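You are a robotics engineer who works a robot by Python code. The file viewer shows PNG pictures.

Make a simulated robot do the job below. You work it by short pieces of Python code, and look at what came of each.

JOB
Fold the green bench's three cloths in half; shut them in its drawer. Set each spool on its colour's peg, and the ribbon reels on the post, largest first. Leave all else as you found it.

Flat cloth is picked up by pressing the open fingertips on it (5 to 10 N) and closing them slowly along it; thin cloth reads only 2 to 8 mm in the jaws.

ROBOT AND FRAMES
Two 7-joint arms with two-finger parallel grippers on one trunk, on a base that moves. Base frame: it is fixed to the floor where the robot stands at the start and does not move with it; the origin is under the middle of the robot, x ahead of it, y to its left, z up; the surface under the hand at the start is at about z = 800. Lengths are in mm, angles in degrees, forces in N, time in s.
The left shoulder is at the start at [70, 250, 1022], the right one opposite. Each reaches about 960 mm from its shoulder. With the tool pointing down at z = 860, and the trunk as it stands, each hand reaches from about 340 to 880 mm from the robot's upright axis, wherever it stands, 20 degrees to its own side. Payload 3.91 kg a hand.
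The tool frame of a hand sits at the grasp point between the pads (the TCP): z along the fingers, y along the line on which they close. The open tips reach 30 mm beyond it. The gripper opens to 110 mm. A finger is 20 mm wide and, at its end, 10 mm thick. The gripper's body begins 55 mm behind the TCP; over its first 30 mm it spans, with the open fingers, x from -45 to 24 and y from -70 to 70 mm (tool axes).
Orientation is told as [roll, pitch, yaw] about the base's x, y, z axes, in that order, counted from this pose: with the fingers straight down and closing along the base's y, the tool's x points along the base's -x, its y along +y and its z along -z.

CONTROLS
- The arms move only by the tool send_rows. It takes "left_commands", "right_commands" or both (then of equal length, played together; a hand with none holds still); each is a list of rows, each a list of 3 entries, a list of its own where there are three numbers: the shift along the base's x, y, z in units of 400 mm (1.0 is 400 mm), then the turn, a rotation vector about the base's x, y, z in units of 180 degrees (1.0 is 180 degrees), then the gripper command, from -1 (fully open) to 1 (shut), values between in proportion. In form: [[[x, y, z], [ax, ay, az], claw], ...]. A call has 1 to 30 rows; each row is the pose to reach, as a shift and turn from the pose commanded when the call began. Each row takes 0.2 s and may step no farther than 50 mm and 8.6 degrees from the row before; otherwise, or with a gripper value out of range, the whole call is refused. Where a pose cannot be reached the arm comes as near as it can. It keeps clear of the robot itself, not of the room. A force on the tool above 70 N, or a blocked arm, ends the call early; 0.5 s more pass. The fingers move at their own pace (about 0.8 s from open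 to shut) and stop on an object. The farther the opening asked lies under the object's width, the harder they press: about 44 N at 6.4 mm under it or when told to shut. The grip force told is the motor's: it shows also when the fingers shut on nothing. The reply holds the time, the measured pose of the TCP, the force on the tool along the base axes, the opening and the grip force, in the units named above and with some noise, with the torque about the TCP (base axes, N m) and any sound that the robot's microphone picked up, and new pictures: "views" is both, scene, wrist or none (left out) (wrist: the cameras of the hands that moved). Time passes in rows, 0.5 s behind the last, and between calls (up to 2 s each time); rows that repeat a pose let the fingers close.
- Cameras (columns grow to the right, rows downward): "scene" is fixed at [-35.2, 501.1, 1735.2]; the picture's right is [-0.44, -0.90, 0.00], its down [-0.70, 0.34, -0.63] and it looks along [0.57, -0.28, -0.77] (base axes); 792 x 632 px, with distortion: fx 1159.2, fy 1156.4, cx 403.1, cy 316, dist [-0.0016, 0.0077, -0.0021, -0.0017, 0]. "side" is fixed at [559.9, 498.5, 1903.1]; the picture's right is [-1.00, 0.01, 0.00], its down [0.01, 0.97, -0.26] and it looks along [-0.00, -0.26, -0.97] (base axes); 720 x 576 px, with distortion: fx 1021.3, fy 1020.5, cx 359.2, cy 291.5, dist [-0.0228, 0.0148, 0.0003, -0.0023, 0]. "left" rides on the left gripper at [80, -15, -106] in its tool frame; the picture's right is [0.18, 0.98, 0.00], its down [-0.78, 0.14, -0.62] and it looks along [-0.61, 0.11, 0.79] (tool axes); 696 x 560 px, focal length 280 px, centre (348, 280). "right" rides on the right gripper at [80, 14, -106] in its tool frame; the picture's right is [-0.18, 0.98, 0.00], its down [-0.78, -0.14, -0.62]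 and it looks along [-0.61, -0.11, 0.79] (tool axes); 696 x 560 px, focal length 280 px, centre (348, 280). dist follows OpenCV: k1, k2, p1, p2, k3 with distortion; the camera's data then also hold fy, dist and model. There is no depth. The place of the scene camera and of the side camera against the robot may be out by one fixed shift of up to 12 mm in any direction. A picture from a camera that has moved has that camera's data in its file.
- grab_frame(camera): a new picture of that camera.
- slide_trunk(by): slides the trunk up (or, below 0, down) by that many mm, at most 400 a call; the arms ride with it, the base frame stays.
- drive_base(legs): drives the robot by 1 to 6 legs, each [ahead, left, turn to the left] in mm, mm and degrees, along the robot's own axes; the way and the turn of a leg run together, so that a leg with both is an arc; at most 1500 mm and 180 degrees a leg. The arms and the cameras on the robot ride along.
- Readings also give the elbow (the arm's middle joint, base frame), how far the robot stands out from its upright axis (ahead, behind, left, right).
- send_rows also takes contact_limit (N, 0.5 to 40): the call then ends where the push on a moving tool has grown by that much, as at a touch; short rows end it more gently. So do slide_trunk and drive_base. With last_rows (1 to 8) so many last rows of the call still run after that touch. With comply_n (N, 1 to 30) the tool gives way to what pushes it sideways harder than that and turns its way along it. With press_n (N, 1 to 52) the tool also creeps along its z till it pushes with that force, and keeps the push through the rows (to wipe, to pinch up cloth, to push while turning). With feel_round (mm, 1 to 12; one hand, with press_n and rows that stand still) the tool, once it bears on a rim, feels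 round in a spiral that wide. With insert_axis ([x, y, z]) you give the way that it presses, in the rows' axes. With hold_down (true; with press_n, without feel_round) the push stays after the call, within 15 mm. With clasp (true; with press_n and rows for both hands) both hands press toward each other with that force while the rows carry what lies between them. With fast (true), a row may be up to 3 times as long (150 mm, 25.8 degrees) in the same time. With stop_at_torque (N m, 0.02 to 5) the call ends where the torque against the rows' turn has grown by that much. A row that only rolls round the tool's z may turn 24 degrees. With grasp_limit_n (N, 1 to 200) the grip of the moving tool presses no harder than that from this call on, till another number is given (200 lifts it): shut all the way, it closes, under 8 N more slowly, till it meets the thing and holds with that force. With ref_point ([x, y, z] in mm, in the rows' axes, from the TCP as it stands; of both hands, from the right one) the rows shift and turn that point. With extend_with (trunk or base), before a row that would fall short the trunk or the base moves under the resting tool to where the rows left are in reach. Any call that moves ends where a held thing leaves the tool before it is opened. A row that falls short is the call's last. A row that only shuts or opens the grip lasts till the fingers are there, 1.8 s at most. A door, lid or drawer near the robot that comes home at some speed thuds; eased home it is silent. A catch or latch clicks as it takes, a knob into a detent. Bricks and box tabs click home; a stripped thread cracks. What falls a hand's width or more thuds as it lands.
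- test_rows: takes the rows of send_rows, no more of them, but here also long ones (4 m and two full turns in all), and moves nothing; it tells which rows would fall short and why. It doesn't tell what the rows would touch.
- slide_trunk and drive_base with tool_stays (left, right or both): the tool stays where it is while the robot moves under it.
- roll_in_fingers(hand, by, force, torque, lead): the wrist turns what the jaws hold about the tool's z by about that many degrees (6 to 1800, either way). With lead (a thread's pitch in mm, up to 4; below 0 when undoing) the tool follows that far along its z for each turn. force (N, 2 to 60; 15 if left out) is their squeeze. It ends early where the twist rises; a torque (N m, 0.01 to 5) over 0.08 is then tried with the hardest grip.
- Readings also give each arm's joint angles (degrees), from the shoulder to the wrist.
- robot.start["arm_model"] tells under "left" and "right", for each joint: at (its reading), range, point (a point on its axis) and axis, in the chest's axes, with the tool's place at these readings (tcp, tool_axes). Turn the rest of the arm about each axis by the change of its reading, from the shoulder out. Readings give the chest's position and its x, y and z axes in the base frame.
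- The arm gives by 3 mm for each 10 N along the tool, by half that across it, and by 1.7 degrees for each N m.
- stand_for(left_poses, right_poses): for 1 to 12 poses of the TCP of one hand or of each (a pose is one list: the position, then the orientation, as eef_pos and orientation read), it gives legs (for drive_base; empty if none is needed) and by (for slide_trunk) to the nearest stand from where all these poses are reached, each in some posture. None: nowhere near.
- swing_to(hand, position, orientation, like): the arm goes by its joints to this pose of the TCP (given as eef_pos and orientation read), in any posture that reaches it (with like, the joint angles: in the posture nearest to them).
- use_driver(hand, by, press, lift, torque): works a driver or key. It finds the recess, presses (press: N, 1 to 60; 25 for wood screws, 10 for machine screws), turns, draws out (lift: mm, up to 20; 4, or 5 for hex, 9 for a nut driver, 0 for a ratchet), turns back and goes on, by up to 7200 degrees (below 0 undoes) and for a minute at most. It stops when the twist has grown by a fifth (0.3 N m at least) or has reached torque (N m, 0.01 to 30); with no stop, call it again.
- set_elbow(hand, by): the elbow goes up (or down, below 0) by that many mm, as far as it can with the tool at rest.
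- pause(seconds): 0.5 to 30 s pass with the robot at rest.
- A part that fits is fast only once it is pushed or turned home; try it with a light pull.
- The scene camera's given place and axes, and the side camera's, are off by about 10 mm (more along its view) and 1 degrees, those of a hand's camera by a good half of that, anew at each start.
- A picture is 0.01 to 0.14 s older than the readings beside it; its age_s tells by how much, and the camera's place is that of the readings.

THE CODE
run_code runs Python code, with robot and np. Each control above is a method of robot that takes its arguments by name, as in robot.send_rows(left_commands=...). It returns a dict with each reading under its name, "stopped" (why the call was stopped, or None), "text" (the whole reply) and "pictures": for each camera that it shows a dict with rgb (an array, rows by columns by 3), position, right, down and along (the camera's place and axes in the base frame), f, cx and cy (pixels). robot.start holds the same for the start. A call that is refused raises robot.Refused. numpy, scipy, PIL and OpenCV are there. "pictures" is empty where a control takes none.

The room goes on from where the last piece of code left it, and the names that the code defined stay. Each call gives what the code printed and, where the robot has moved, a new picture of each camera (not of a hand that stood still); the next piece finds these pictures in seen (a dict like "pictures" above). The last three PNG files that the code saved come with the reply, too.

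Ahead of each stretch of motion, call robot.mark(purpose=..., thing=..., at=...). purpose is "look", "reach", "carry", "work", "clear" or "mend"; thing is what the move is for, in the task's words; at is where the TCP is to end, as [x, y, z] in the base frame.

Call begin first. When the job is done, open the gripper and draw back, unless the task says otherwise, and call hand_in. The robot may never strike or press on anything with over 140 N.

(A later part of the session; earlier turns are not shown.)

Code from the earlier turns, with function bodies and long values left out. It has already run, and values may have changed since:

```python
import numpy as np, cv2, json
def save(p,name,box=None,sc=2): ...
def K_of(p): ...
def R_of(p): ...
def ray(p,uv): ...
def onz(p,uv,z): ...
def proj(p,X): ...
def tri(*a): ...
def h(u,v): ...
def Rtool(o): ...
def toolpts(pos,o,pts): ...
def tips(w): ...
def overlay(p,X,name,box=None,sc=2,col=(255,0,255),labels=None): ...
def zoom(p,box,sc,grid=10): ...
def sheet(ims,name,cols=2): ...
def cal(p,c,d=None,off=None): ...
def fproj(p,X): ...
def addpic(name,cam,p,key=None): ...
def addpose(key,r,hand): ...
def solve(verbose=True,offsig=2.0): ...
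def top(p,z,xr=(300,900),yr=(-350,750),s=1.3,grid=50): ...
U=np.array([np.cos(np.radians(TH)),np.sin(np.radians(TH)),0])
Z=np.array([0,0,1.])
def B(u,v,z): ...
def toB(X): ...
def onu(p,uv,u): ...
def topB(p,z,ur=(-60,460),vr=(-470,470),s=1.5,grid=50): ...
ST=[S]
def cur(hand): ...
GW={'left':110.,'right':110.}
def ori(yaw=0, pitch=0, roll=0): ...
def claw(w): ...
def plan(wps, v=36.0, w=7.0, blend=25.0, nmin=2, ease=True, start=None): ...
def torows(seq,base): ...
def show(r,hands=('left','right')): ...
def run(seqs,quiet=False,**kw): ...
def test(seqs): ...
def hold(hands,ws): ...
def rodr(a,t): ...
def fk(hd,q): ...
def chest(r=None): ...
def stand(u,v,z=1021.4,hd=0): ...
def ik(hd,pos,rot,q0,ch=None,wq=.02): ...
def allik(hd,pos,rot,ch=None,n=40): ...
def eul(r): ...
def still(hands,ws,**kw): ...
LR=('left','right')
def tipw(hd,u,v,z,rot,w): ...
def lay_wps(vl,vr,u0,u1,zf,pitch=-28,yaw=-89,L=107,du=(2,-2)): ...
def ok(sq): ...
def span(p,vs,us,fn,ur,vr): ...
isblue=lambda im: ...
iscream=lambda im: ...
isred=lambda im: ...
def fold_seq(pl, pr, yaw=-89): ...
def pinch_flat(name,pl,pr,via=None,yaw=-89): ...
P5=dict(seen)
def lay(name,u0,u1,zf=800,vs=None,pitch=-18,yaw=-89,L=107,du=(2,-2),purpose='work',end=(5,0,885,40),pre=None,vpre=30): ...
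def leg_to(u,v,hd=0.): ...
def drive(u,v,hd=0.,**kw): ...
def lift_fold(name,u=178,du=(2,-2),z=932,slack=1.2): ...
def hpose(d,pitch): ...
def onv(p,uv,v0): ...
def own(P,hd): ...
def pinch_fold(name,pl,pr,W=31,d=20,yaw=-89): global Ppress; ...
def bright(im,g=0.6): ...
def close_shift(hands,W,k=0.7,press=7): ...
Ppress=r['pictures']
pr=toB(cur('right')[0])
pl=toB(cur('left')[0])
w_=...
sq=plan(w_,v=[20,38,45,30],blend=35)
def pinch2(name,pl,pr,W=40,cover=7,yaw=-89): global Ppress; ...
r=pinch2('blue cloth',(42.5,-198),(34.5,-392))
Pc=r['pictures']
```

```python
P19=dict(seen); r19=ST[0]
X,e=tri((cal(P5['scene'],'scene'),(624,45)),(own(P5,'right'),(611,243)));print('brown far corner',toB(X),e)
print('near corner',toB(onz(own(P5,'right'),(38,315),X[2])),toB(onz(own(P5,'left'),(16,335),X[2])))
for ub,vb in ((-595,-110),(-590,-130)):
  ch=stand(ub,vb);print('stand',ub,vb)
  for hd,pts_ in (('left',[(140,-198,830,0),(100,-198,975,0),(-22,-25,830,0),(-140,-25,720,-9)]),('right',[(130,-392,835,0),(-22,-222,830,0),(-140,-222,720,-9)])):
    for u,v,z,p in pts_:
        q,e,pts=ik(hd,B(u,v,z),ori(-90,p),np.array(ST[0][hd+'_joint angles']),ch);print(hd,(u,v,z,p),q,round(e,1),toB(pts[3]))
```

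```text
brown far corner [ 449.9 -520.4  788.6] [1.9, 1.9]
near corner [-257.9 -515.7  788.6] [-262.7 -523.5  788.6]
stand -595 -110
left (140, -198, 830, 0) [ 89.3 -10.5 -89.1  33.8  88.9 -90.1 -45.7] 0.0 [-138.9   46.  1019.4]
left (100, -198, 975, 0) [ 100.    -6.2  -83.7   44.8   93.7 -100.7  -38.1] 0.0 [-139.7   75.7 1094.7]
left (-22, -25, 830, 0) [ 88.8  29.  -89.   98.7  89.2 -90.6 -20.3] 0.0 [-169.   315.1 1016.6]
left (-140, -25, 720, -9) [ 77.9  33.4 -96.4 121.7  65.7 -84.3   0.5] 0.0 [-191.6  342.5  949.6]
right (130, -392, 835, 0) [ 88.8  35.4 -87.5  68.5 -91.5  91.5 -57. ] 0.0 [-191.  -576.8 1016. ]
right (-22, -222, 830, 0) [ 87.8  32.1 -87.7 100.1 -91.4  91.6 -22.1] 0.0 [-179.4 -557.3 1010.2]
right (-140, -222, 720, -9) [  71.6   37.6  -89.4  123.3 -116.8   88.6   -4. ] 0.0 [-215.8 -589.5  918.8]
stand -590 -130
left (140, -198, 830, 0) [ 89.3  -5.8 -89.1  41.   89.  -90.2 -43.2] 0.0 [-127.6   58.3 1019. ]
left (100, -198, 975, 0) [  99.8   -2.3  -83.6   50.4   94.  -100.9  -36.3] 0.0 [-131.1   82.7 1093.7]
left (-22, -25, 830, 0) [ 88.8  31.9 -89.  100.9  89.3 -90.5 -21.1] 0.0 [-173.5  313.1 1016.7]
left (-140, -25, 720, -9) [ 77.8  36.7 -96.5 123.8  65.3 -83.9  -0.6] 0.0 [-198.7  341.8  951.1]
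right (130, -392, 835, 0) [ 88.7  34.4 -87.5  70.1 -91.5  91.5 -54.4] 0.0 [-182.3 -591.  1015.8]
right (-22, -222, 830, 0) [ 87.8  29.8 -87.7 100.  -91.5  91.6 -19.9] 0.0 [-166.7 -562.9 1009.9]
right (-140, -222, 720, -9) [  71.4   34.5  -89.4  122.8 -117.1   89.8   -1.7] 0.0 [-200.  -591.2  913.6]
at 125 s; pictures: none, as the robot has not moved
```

```python
robot.mark(purpose='mend',thing='blue cloth',at=B(137,-198,831).tolist())
r=drive(-595,-110,tool_stays='both')
if not r['stopped']:
    sh=[5,12,20,28,36,44,52,60,65,68]; ws=[8,14,20,26,32,38,38,38,38,38]
    rows=[[(U*s_/400).tolist(),[0,0,0],claw(w)] for s_,w in zip(sh,ws)]
    t=robot.test_rows(left_commands=rows,right_commands=rows);print(t['text'])
    if t['text'].startswith('every'):
        r=robot.send_rows(left_commands=rows,right_commands=rows,press_n=5,views='wrist');ST[0]=r;GW['left']=GW['right']=38;show(r);Pc=r['pictures']
        sheet([bright(topB(own(Pc,hd),803,(20,240),vr,3.6,10),g) for hd,vr,g in (('left',(-270,-140),.8),('right',(-450,-320),1))],'a.png',2)
```

```text
leg [   7.9 -111.3   -0.1]
left B [  69.  -198.6  830.8] ori [-0.2, 0.1, -83.6] F [-3.0, -0.3, 7.0] T [0.12, 0.14, 0.04] w 2.3 g 16.8
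right B [  61.4 -392.   835.7] ori [-0.1, 0.2, -84.0] F [-2.2, 2.1, 8.0] T [0.09, 0.06, 0.01] w 2.0 g 30.0
robot B [-595.2 -109.2    0. ] 0.1510231383591556 [720.0, 290.0, 310.0, 600.0]
every row is in reach
left B [ 137.3 -198.7  831.5] ori [-0.1, -0.1, -83.5] F [-2.4, -0.6, 5.8] T [0.04, -0.01, 0.02] w 38.0 g 0.0
right B [ 129.  -392.1  836.1] ori [-0.2, 0.4, -83.9] F [-1.6, -0.9, 4.1] T [0.0, -0.02, -0.02] w 38.0 g 0.1
at 130 s; pictures: scene, right, left, side, a.png
```

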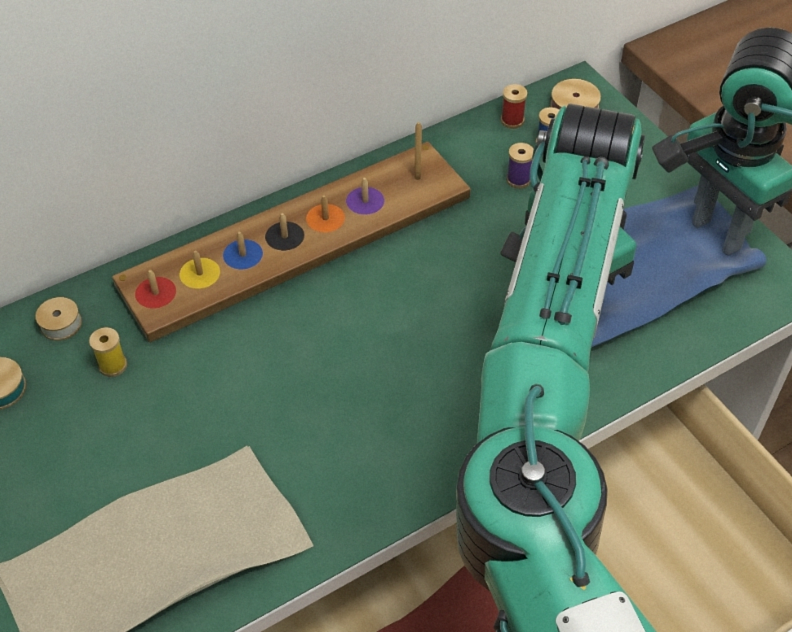

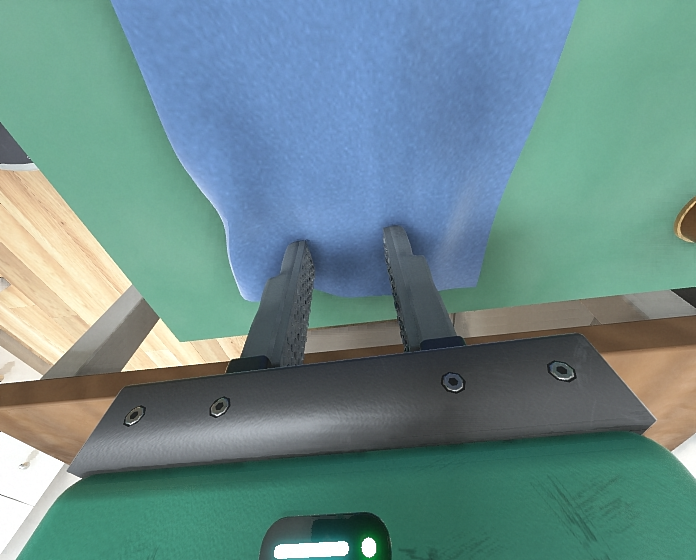

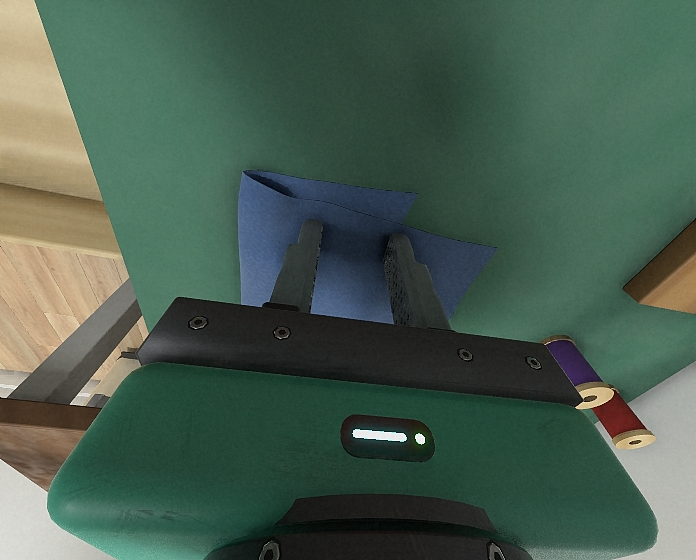

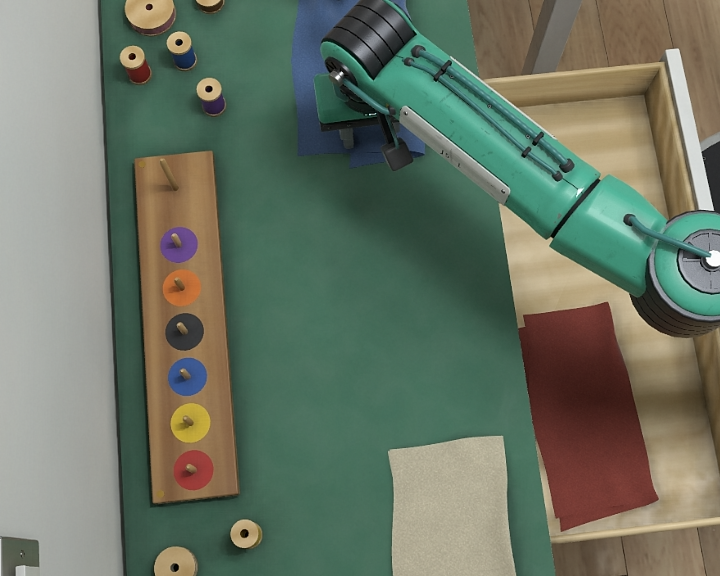

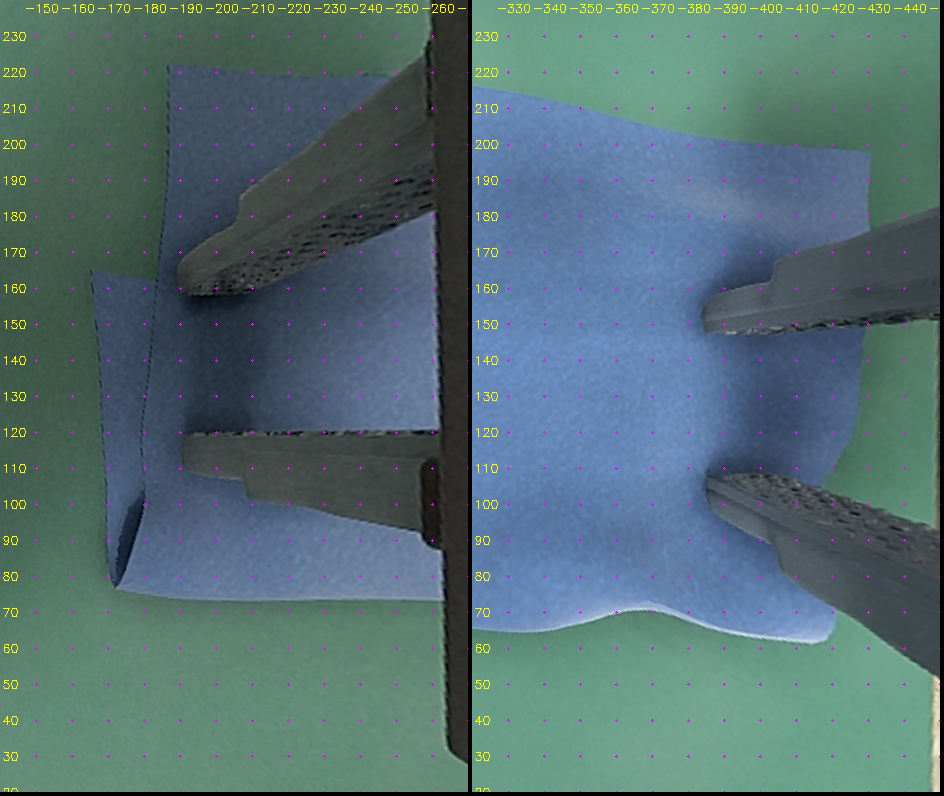

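```python
def hop_pinch(name,pl,pr,W=36,purpose='reach'):
    global Ppress
    w_={}
    for hd,(u,v) in (('left',pl),('right',pr)):
        b=toB(cur(hd)[0])
        w_[hd]=[(B(b[0]-3,b[1],b[2]+20),None,W),tipw(hd,u+3,v,822,ori(-89),W),tipw(hd,u,v,811,ori(-89),W)]
    robot.mark(purpose=purpose,thing=name,at=(w_['left'][-1][0]-7*Z).tolist())
    r=run(plan(w_,v=14,blend=8))
    if r['stopped']: return False
    r=still(LR,[W]*5,press_n=7,views='wrist'); Ppress=r['pictures']
    if r['stopped'] or min(r[hd+'_ft_force'][2] for hd in LR)<4: print('no press'); return False
    return still(LR,list(np.arange(W-6,5,-6))+[0,0,0],press_n=7,views='wrist')
r=hop_pinch('blue cloth',(98,-198),(92,-396),purpose='mend')
Pc=r['pictures']
sheet([bright(topB(own(P_,hd),803,(40,240),vr,3.2,10),g) for P_ in (Ppress,Pc) for hd,vr,g in (('left',(-260,-140),.8),('right',(-450,-330),1))],'a.png',4)
```

```text
left B [  98.6 -198.6  836.2] ori [-0.1, 0.0, -84.0] F [0.1, 0.1, -0.3] T [-0.01, 0.02, 0.01] w 35.0 g 0.0
right B [  93. -396.  840.] ori [0.0, -0.2, -83.9] F [-0.1, -0.2, 0.3] T [0.01, 0.0, -0.01] w 34.6 g 0.3
left B [  97.9 -198.6  830.9] ori [0.2, -0.1, -84.0] F [-0.8, -1.0, 7.2] T [0.05, -0.07, 0.02] w 35.0 g 0.1
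right B [  92.9 -396.4  835.7] ori [0.3, -0.2, -83.9] F [-0.2, 0.0, 7.6] T [0.06, -0.06, 0.0] w 34.6 g 0.1
left B [  97.4 -199.1  830.9] ori [0.1, 0.1, -83.9] F [-1.4, -1.3, 7.8] T [0.03, 0.06, 0.03] w 2.0 g 44.3
right B [  92.9 -396.2  835.7] ori [0.1, -0.3, -83.9] F [0.3, -0.2, 6.9] T [0.06, 0.02, -0.03] w 1.7 g 43.6
at 137 s; pictures: scene, right, left, side, a.png
```

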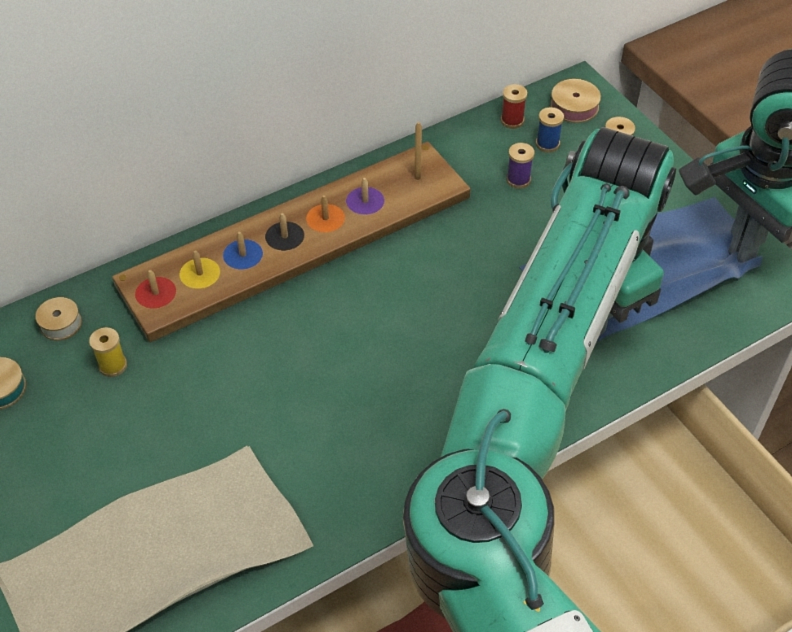

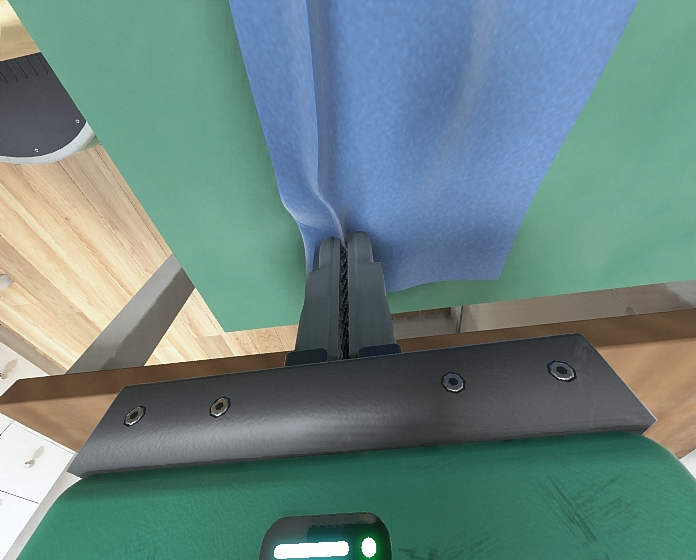

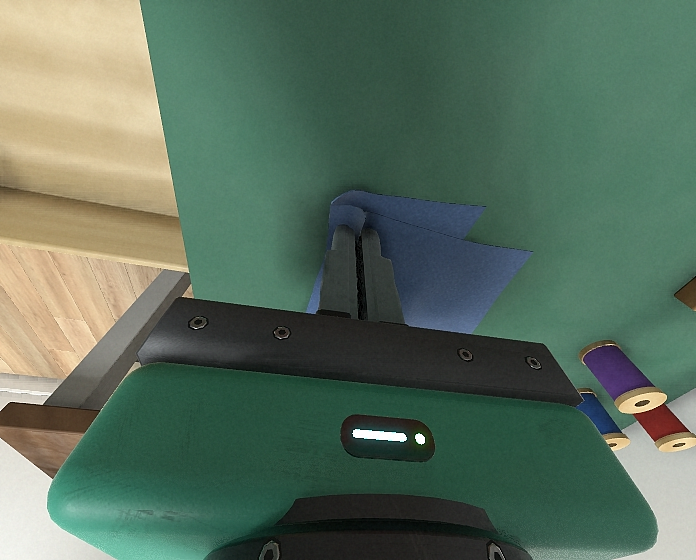

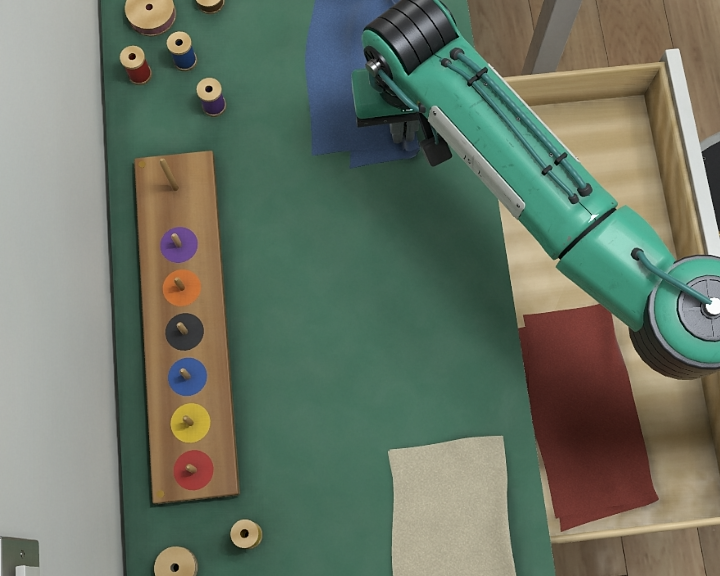

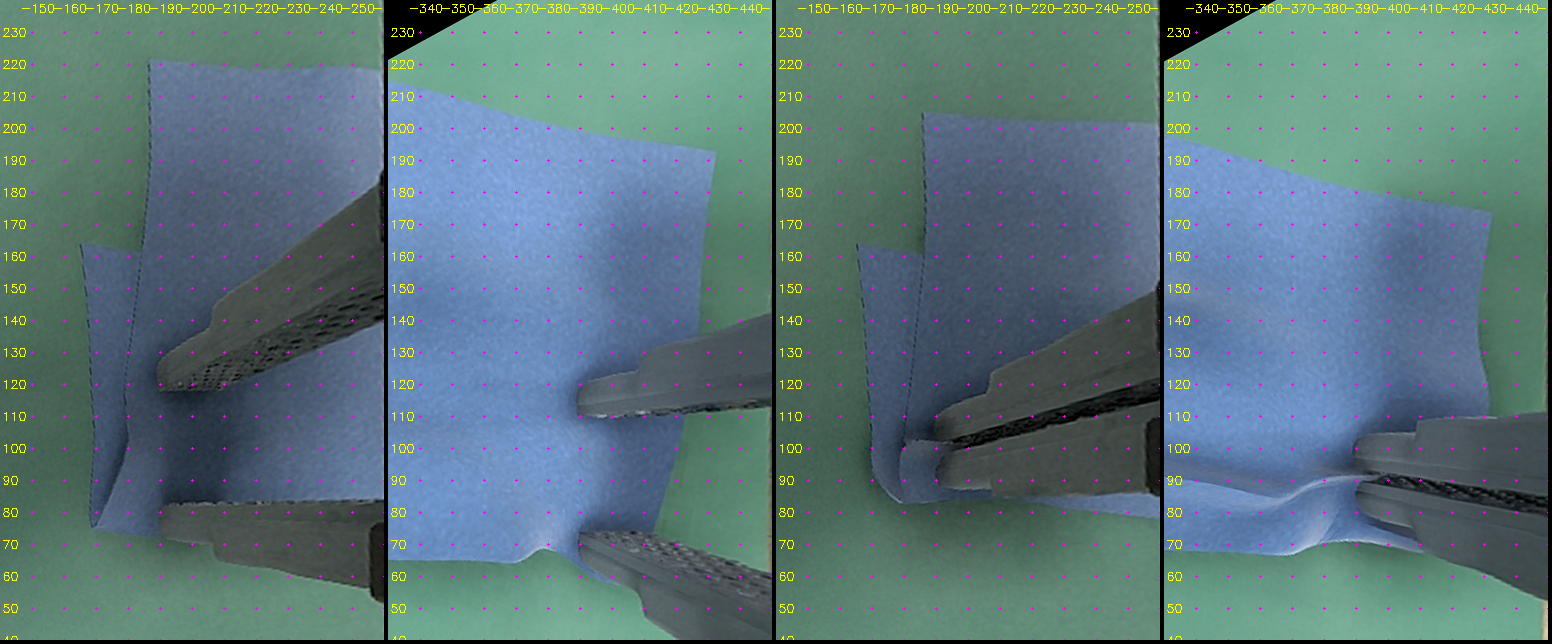

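```python
P20=dict(seen); r20=ST[0]
sheet([zoom(seen['scene'],(650,180,792,310),5.5,0),zoom(seen['right'],(260,120,580,330),2.6,0),zoom(Ppress['right'],(220,130,540,340),2.6,0),zoom(P19['right'],(220,130,540,340),2.6,0)],'a.png',2)
```

```text
at 137 s; pictures: a.png
```

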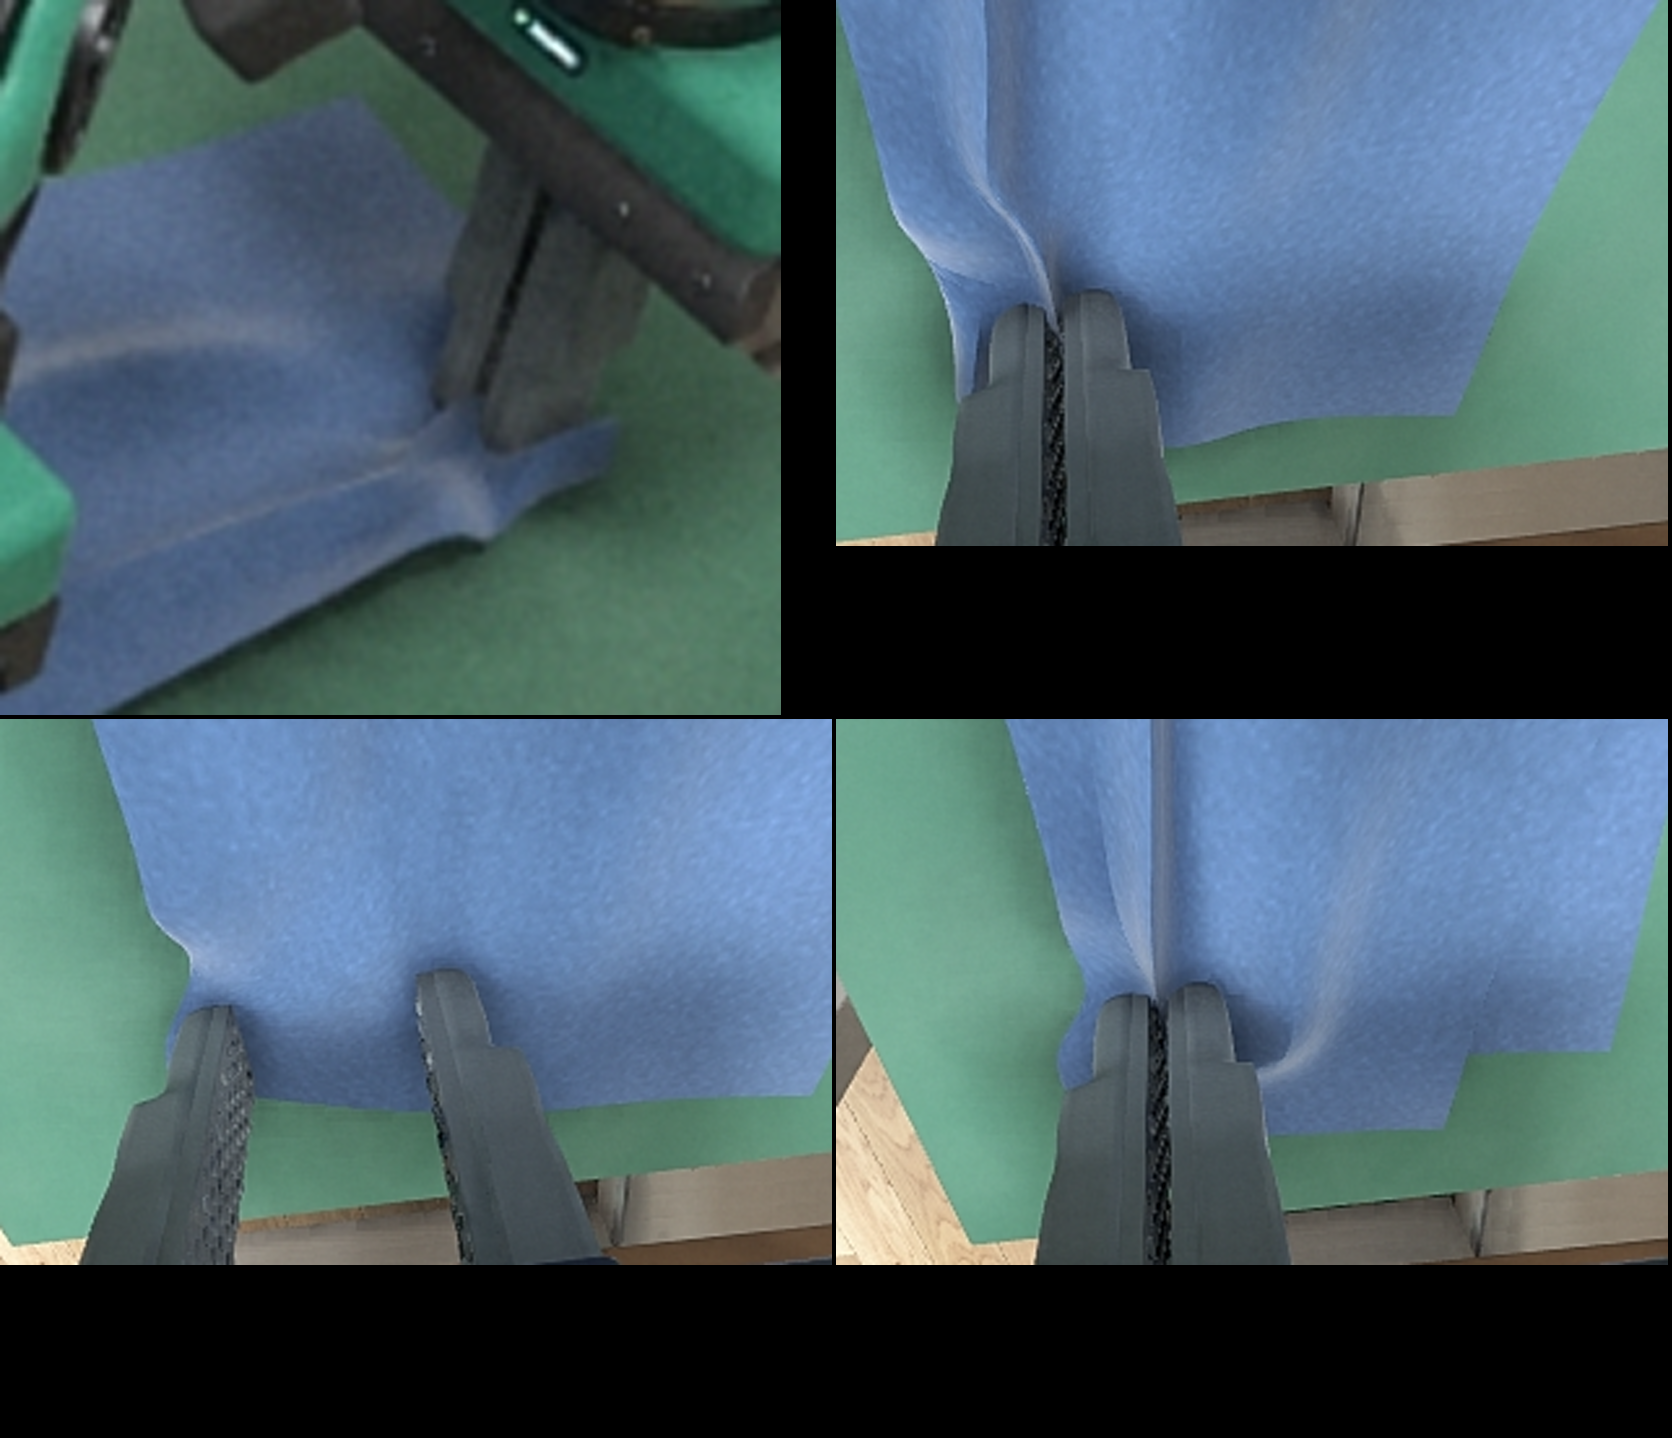

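```python
robot.mark(purpose='mend',thing='blue cloth',at=B(108,-396,836).tolist())
sh=[5,11,18,25,31,35,36]; ws=[8,14,20,26,32,36,36]
rows=[[(U*s_/400).tolist(),[0,0,0],claw(w)] for s_,w in zip(sh,ws)]
r=robot.send_rows(right_commands=rows,press_n=5);ST[0]=r;GW['right']=36;show(r,['right'])
b=toB(cur('right')[0])
r=run(plan({'right':[(B(b[0]-2,b[1],b[2]+18),None,36),tipw('right',112,-398,821,ori(-89),36)]},v=12,blend=8),views='both')
Pc=r['pictures']
sheet([topB(own(Pc,'right'),803,(40,260),(-450,-300),3.6,10),topB(cal(Pc['scene'],'scene'),803,(40,260),(-450,-300),3.6,10)],'a.png',2)
```

```text
right B [ 127.5 -396.8  836.3] ori [0.1, 0.1, -83.9] F [-2.7, 0.0, 6.5] T [0.03, -0.06, -0.01] w 35.3 g 0.1
right B [ 113.7 -398.1  851. ] ori [-0.2, -0.3, -83.9] F [0.0, -0.1, -0.2] T [0.02, 0.0, -0.02] w 35.6 g 0.0
at 139 s; pictures: scene, right, side, a.png
```

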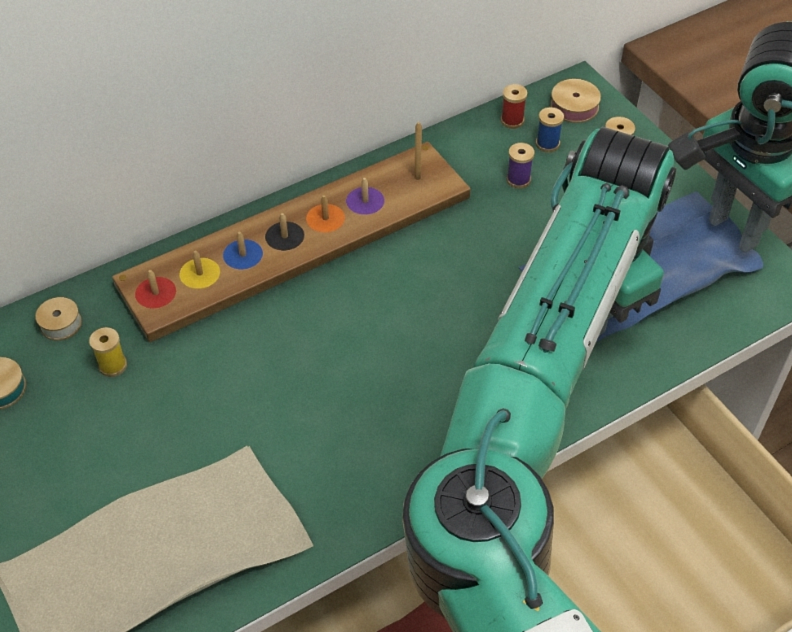

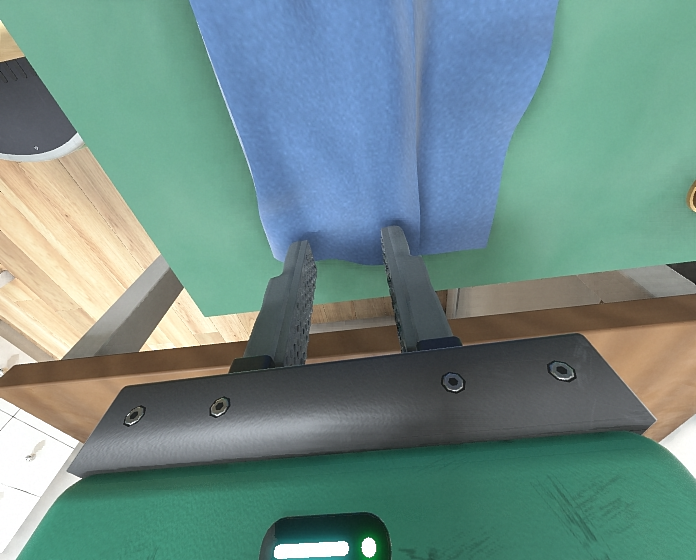

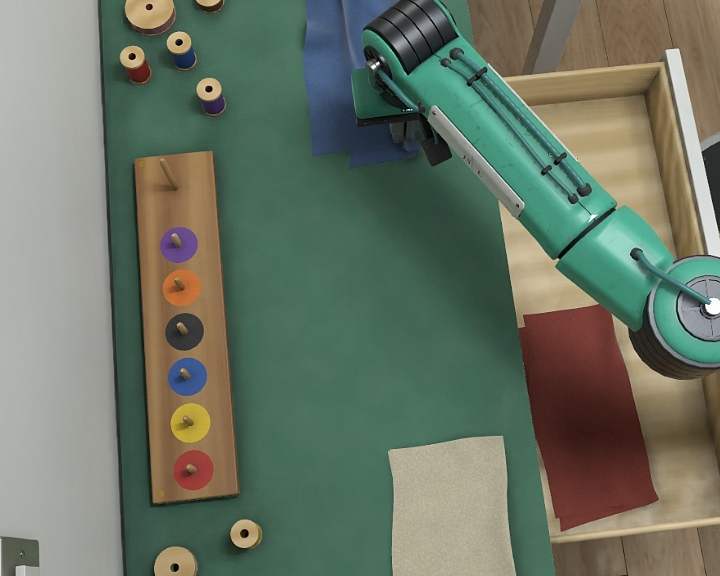

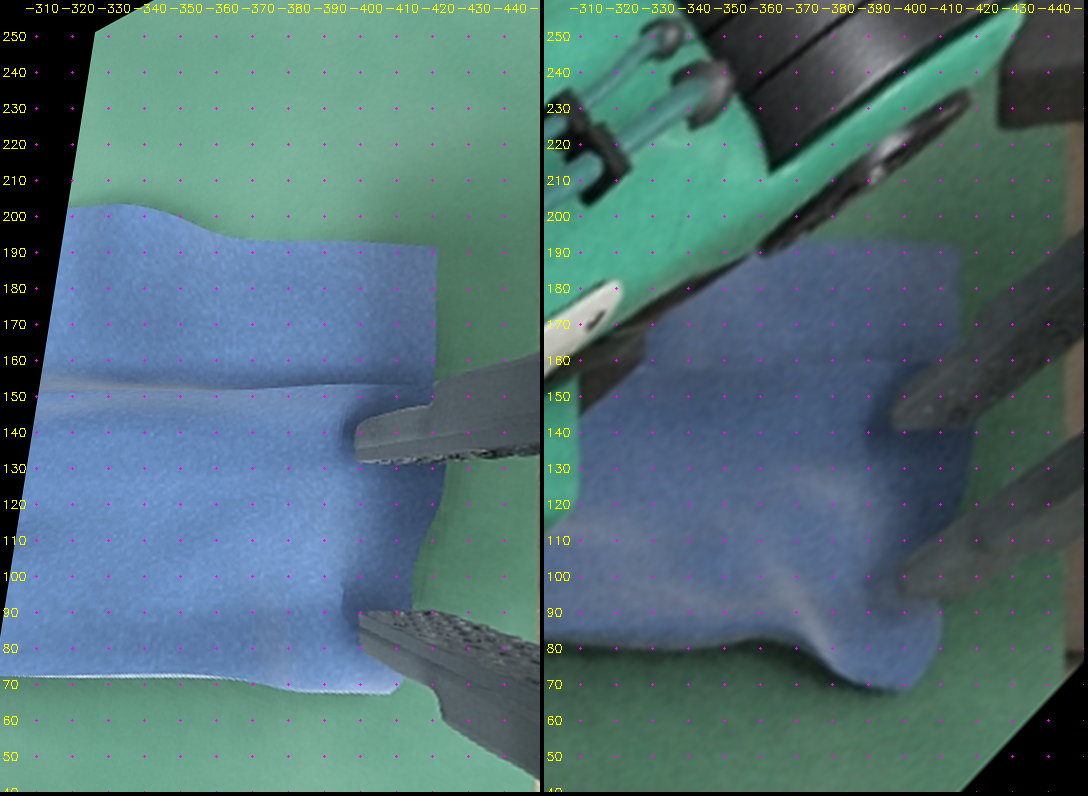

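```python
r=run(plan({'right':[tipw('right',110,-394,812,ori(-89),34)]},v=10))
r=still(['right'],[34]*5,press_n=7)
r=still(['right'],[28,22,16,10,0,0,0],press_n=7)
if r['right_gripper_width']>1.2:
    robot.mark(purpose='carry',thing='blue cloth',at=B(-140,-25,720).tolist())
    bl=toB(cur('left')[0]);br=toB(cur('right')[0])
    w_={'left':[(B(100,bl[1]-1,bl[2]+60),None,0),(B(92,bl[1]+4,bl[2]+148),None,0)],'right':[(B(104,br[1]+1,br[2]+60),None,0),(B(90,br[1]+6,br[2]+148),None,0)]}
    sq=plan(w_,v=18,blend=20)
    if ok(sq): r=run(sq)
```

```text
right B [ 109.5 -394.1  844.3] ori [0.0, 0.2, -83.9] F [0.2, -0.2, -0.1] T [0.03, 0.02, -0.01] w 35.6 g 0.0
right B [ 109.3 -393.6  835.7] ori [0.5, 0.0, -83.9] F [0.1, -0.3, 7.5] T [0.05, 0.0, 0.0] w 33.7 g 0.0
right B [ 109.8 -393.5  835.7] ori [0.4, 0.1, -83.9] F [0.5, -0.1, 7.4] T [-0.01, -0.03, 0.0] w 8.9 g 7.6
every row is in reach
left B [  92.8 -195.1  975.9] ori [0.0, 0.1, -83.9] F [0.0, 0.0, -0.4] T [0.01, 0.0, 0.02] w 2.0 g 44.1
right B [  90.1 -388.4  979.6] ori [0.0, 0.1, -83.9] F [0.0, -0.2, -0.4] T [0.04, 0.0, -0.02] w 2.0 g 30.8
at 151 s; pictures: scene, right, left, side
```

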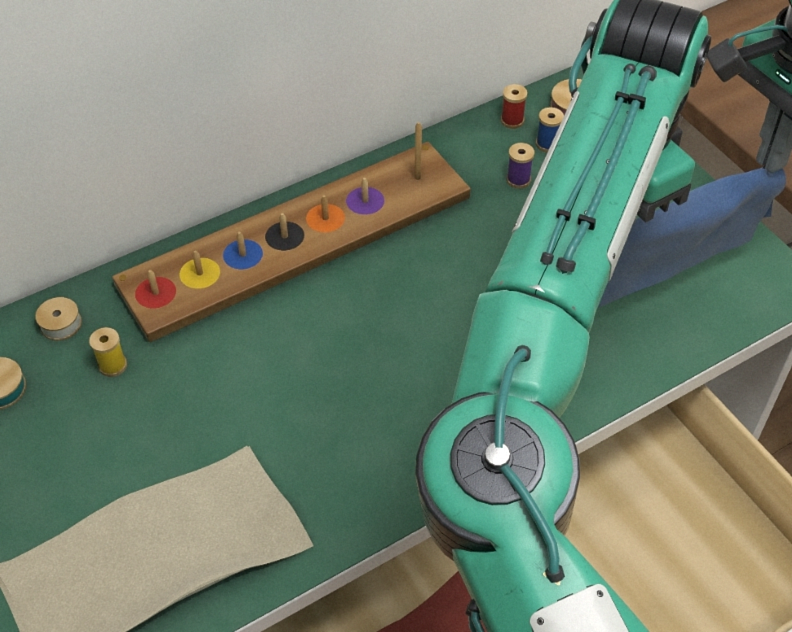

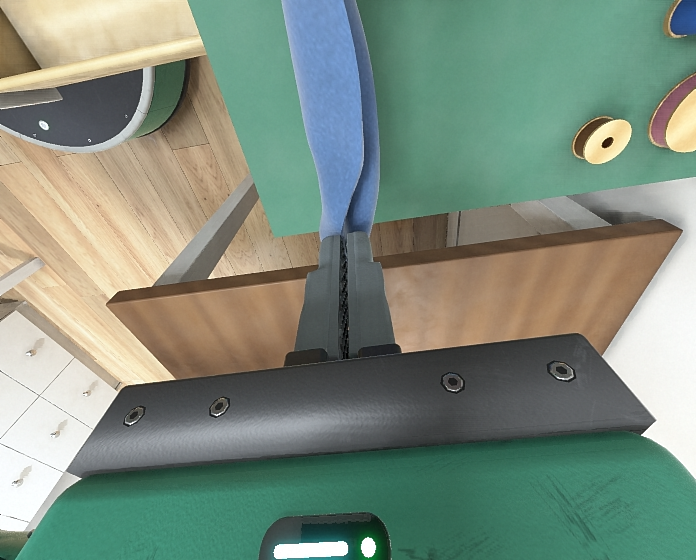

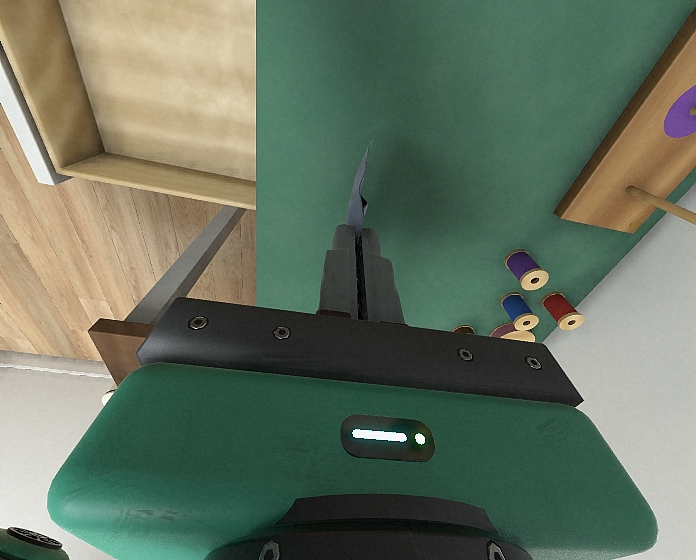

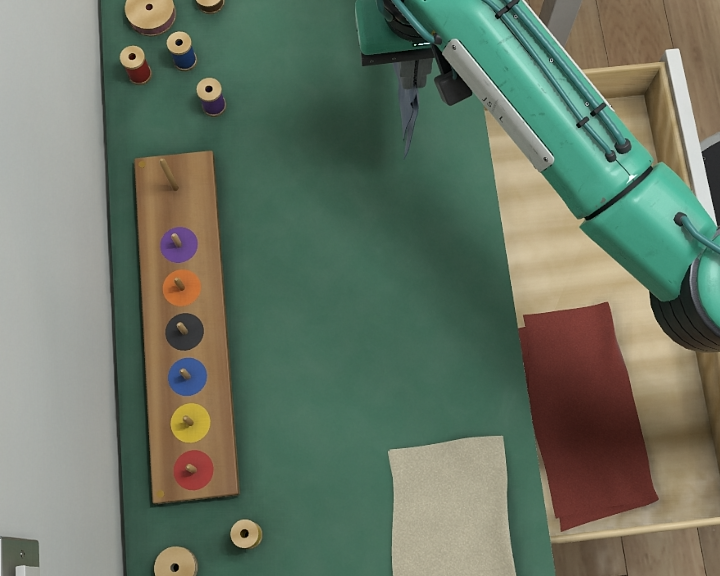

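```python
P21=dict(seen); r21=ST[0]
sheet([bright(zoom(seen['scene'],(590,140,792,320),5,20),.7),bright(zoom(seen['left'],(320,115,410,250),6,20),.6)],'a.png',2)
SC=cal(seen['scene'],'scene')
for uv in [(750,241),(771,213),(759,222),(610,302)]: print(uv,toB(onu(SC,uv,90)))
print(toB(tri((cal(seen['side'],'side'),(406,160)),(own(seen,'left'),(374,134)))[0]))
```

```text
(750, 241) [  90.  -395.5  827. ]
(771, 213) [  90.  -414.2  859.3]
(759, 222) [  90.  -399.4  854.1]
(610, 302) [  90.  -206.6  848.4]
[ 103.5 -154.6  832.7]
at 151 s; pictures: none, as the robot has not moved
```

View /workdir/runs/start0/a.png

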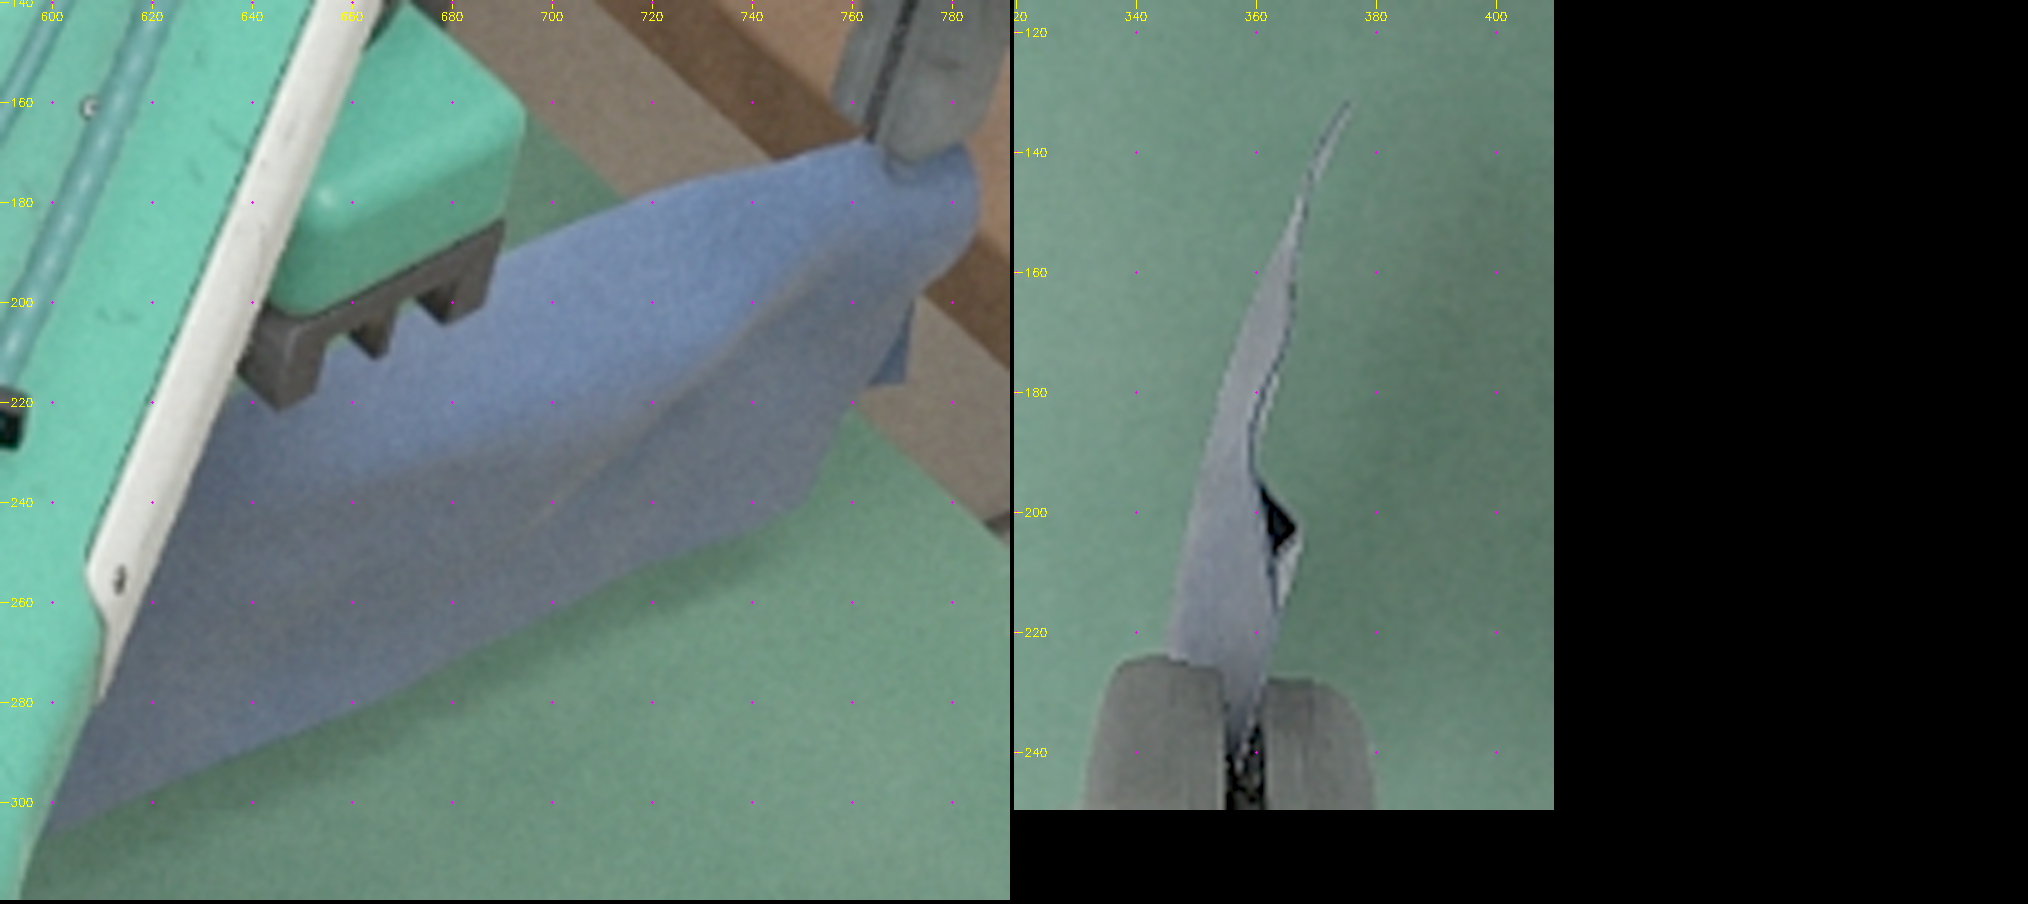

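```python
vs=(-31,-224)
pre={hd:[tipw(hd,-5,v-50,945,ori(-89,0),0),tipw(hd,-24,v,885,ori(-89,0),0)] for hd,v in zip(LR,vs)}
lay('blue cloth',-24,-146,zf=684,vs=vs,pitch=-7,L=116,du=(0,0),purpose='carry',end=(15,15,835,36),pre=pre,vpre=22)
```

```text
every row is in reach
left B [-149.3  -30.2  719.4] ori [6.8, 0.1, -83.8] F [0.3, 0.1, 0.0] T [0.0, 0.06, 0.01] w 2.0 g 43.5
right B [-149.5 -223.5  724.4] ori [6.9, -0.2, -83.9] F [0.0, 0.0, 0.0] T [0.01, 0.02, -0.02] w 2.0 g 30.7
every row is in reach
left B [-130.7  -16.1  863.3] ori [0.2, -0.1, -83.7] F [0.0, -0.1, -0.3] T [0.02, 0.0, 0.01] w 34.6 g 0.0
right B [-131.7 -208.6  866.9] ori [0.5, -0.1, -83.9] F [0.1, -0.1, -0.3] T [0.01, 0.01, -0.02] w 35.0 g 0.0
at 161 s; pictures: scene, right, left, side
```

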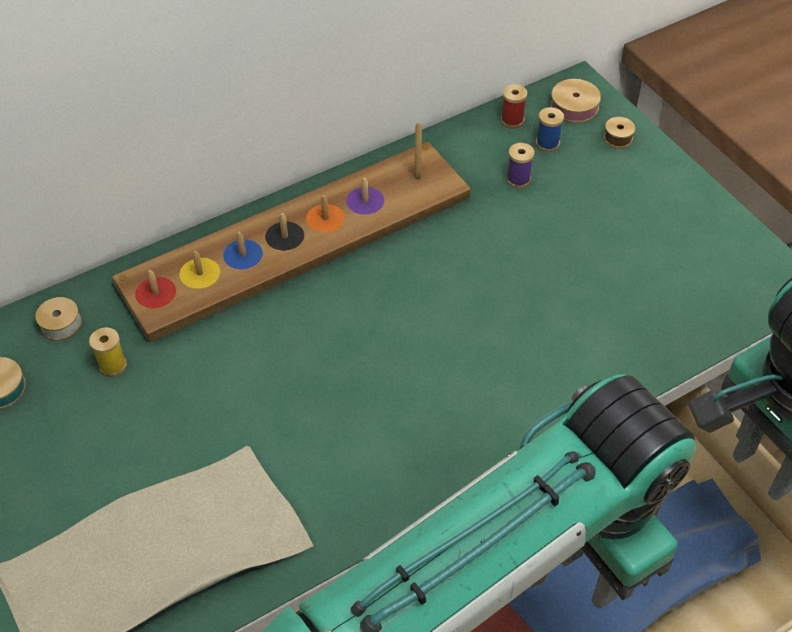

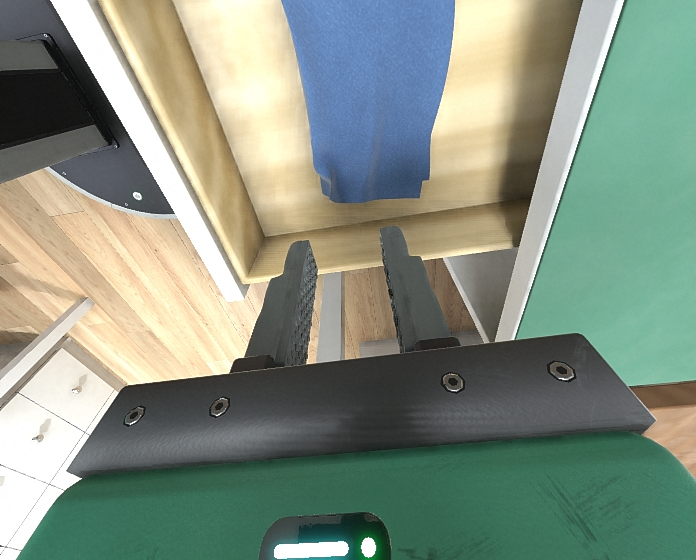

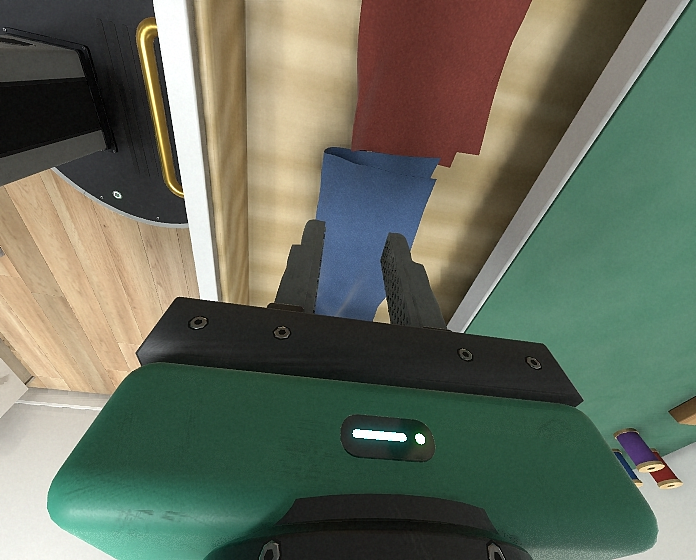

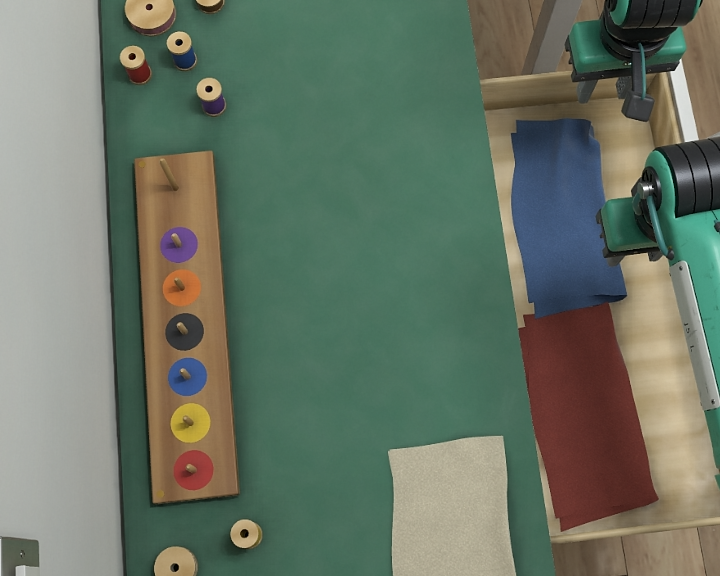

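```python
P22=dict(seen); r22=ST[0]
sheet([bright(topB(c,685,(-240,20),(-280,60),2.2,20),.7) for c in (cal(seen['side'],'side'),own(seen,'left'),own(seen,'right'),cal(seen['scene'],'scene'))],'b.png',2)
```

```text
at 161 s; pictures: b.png
```

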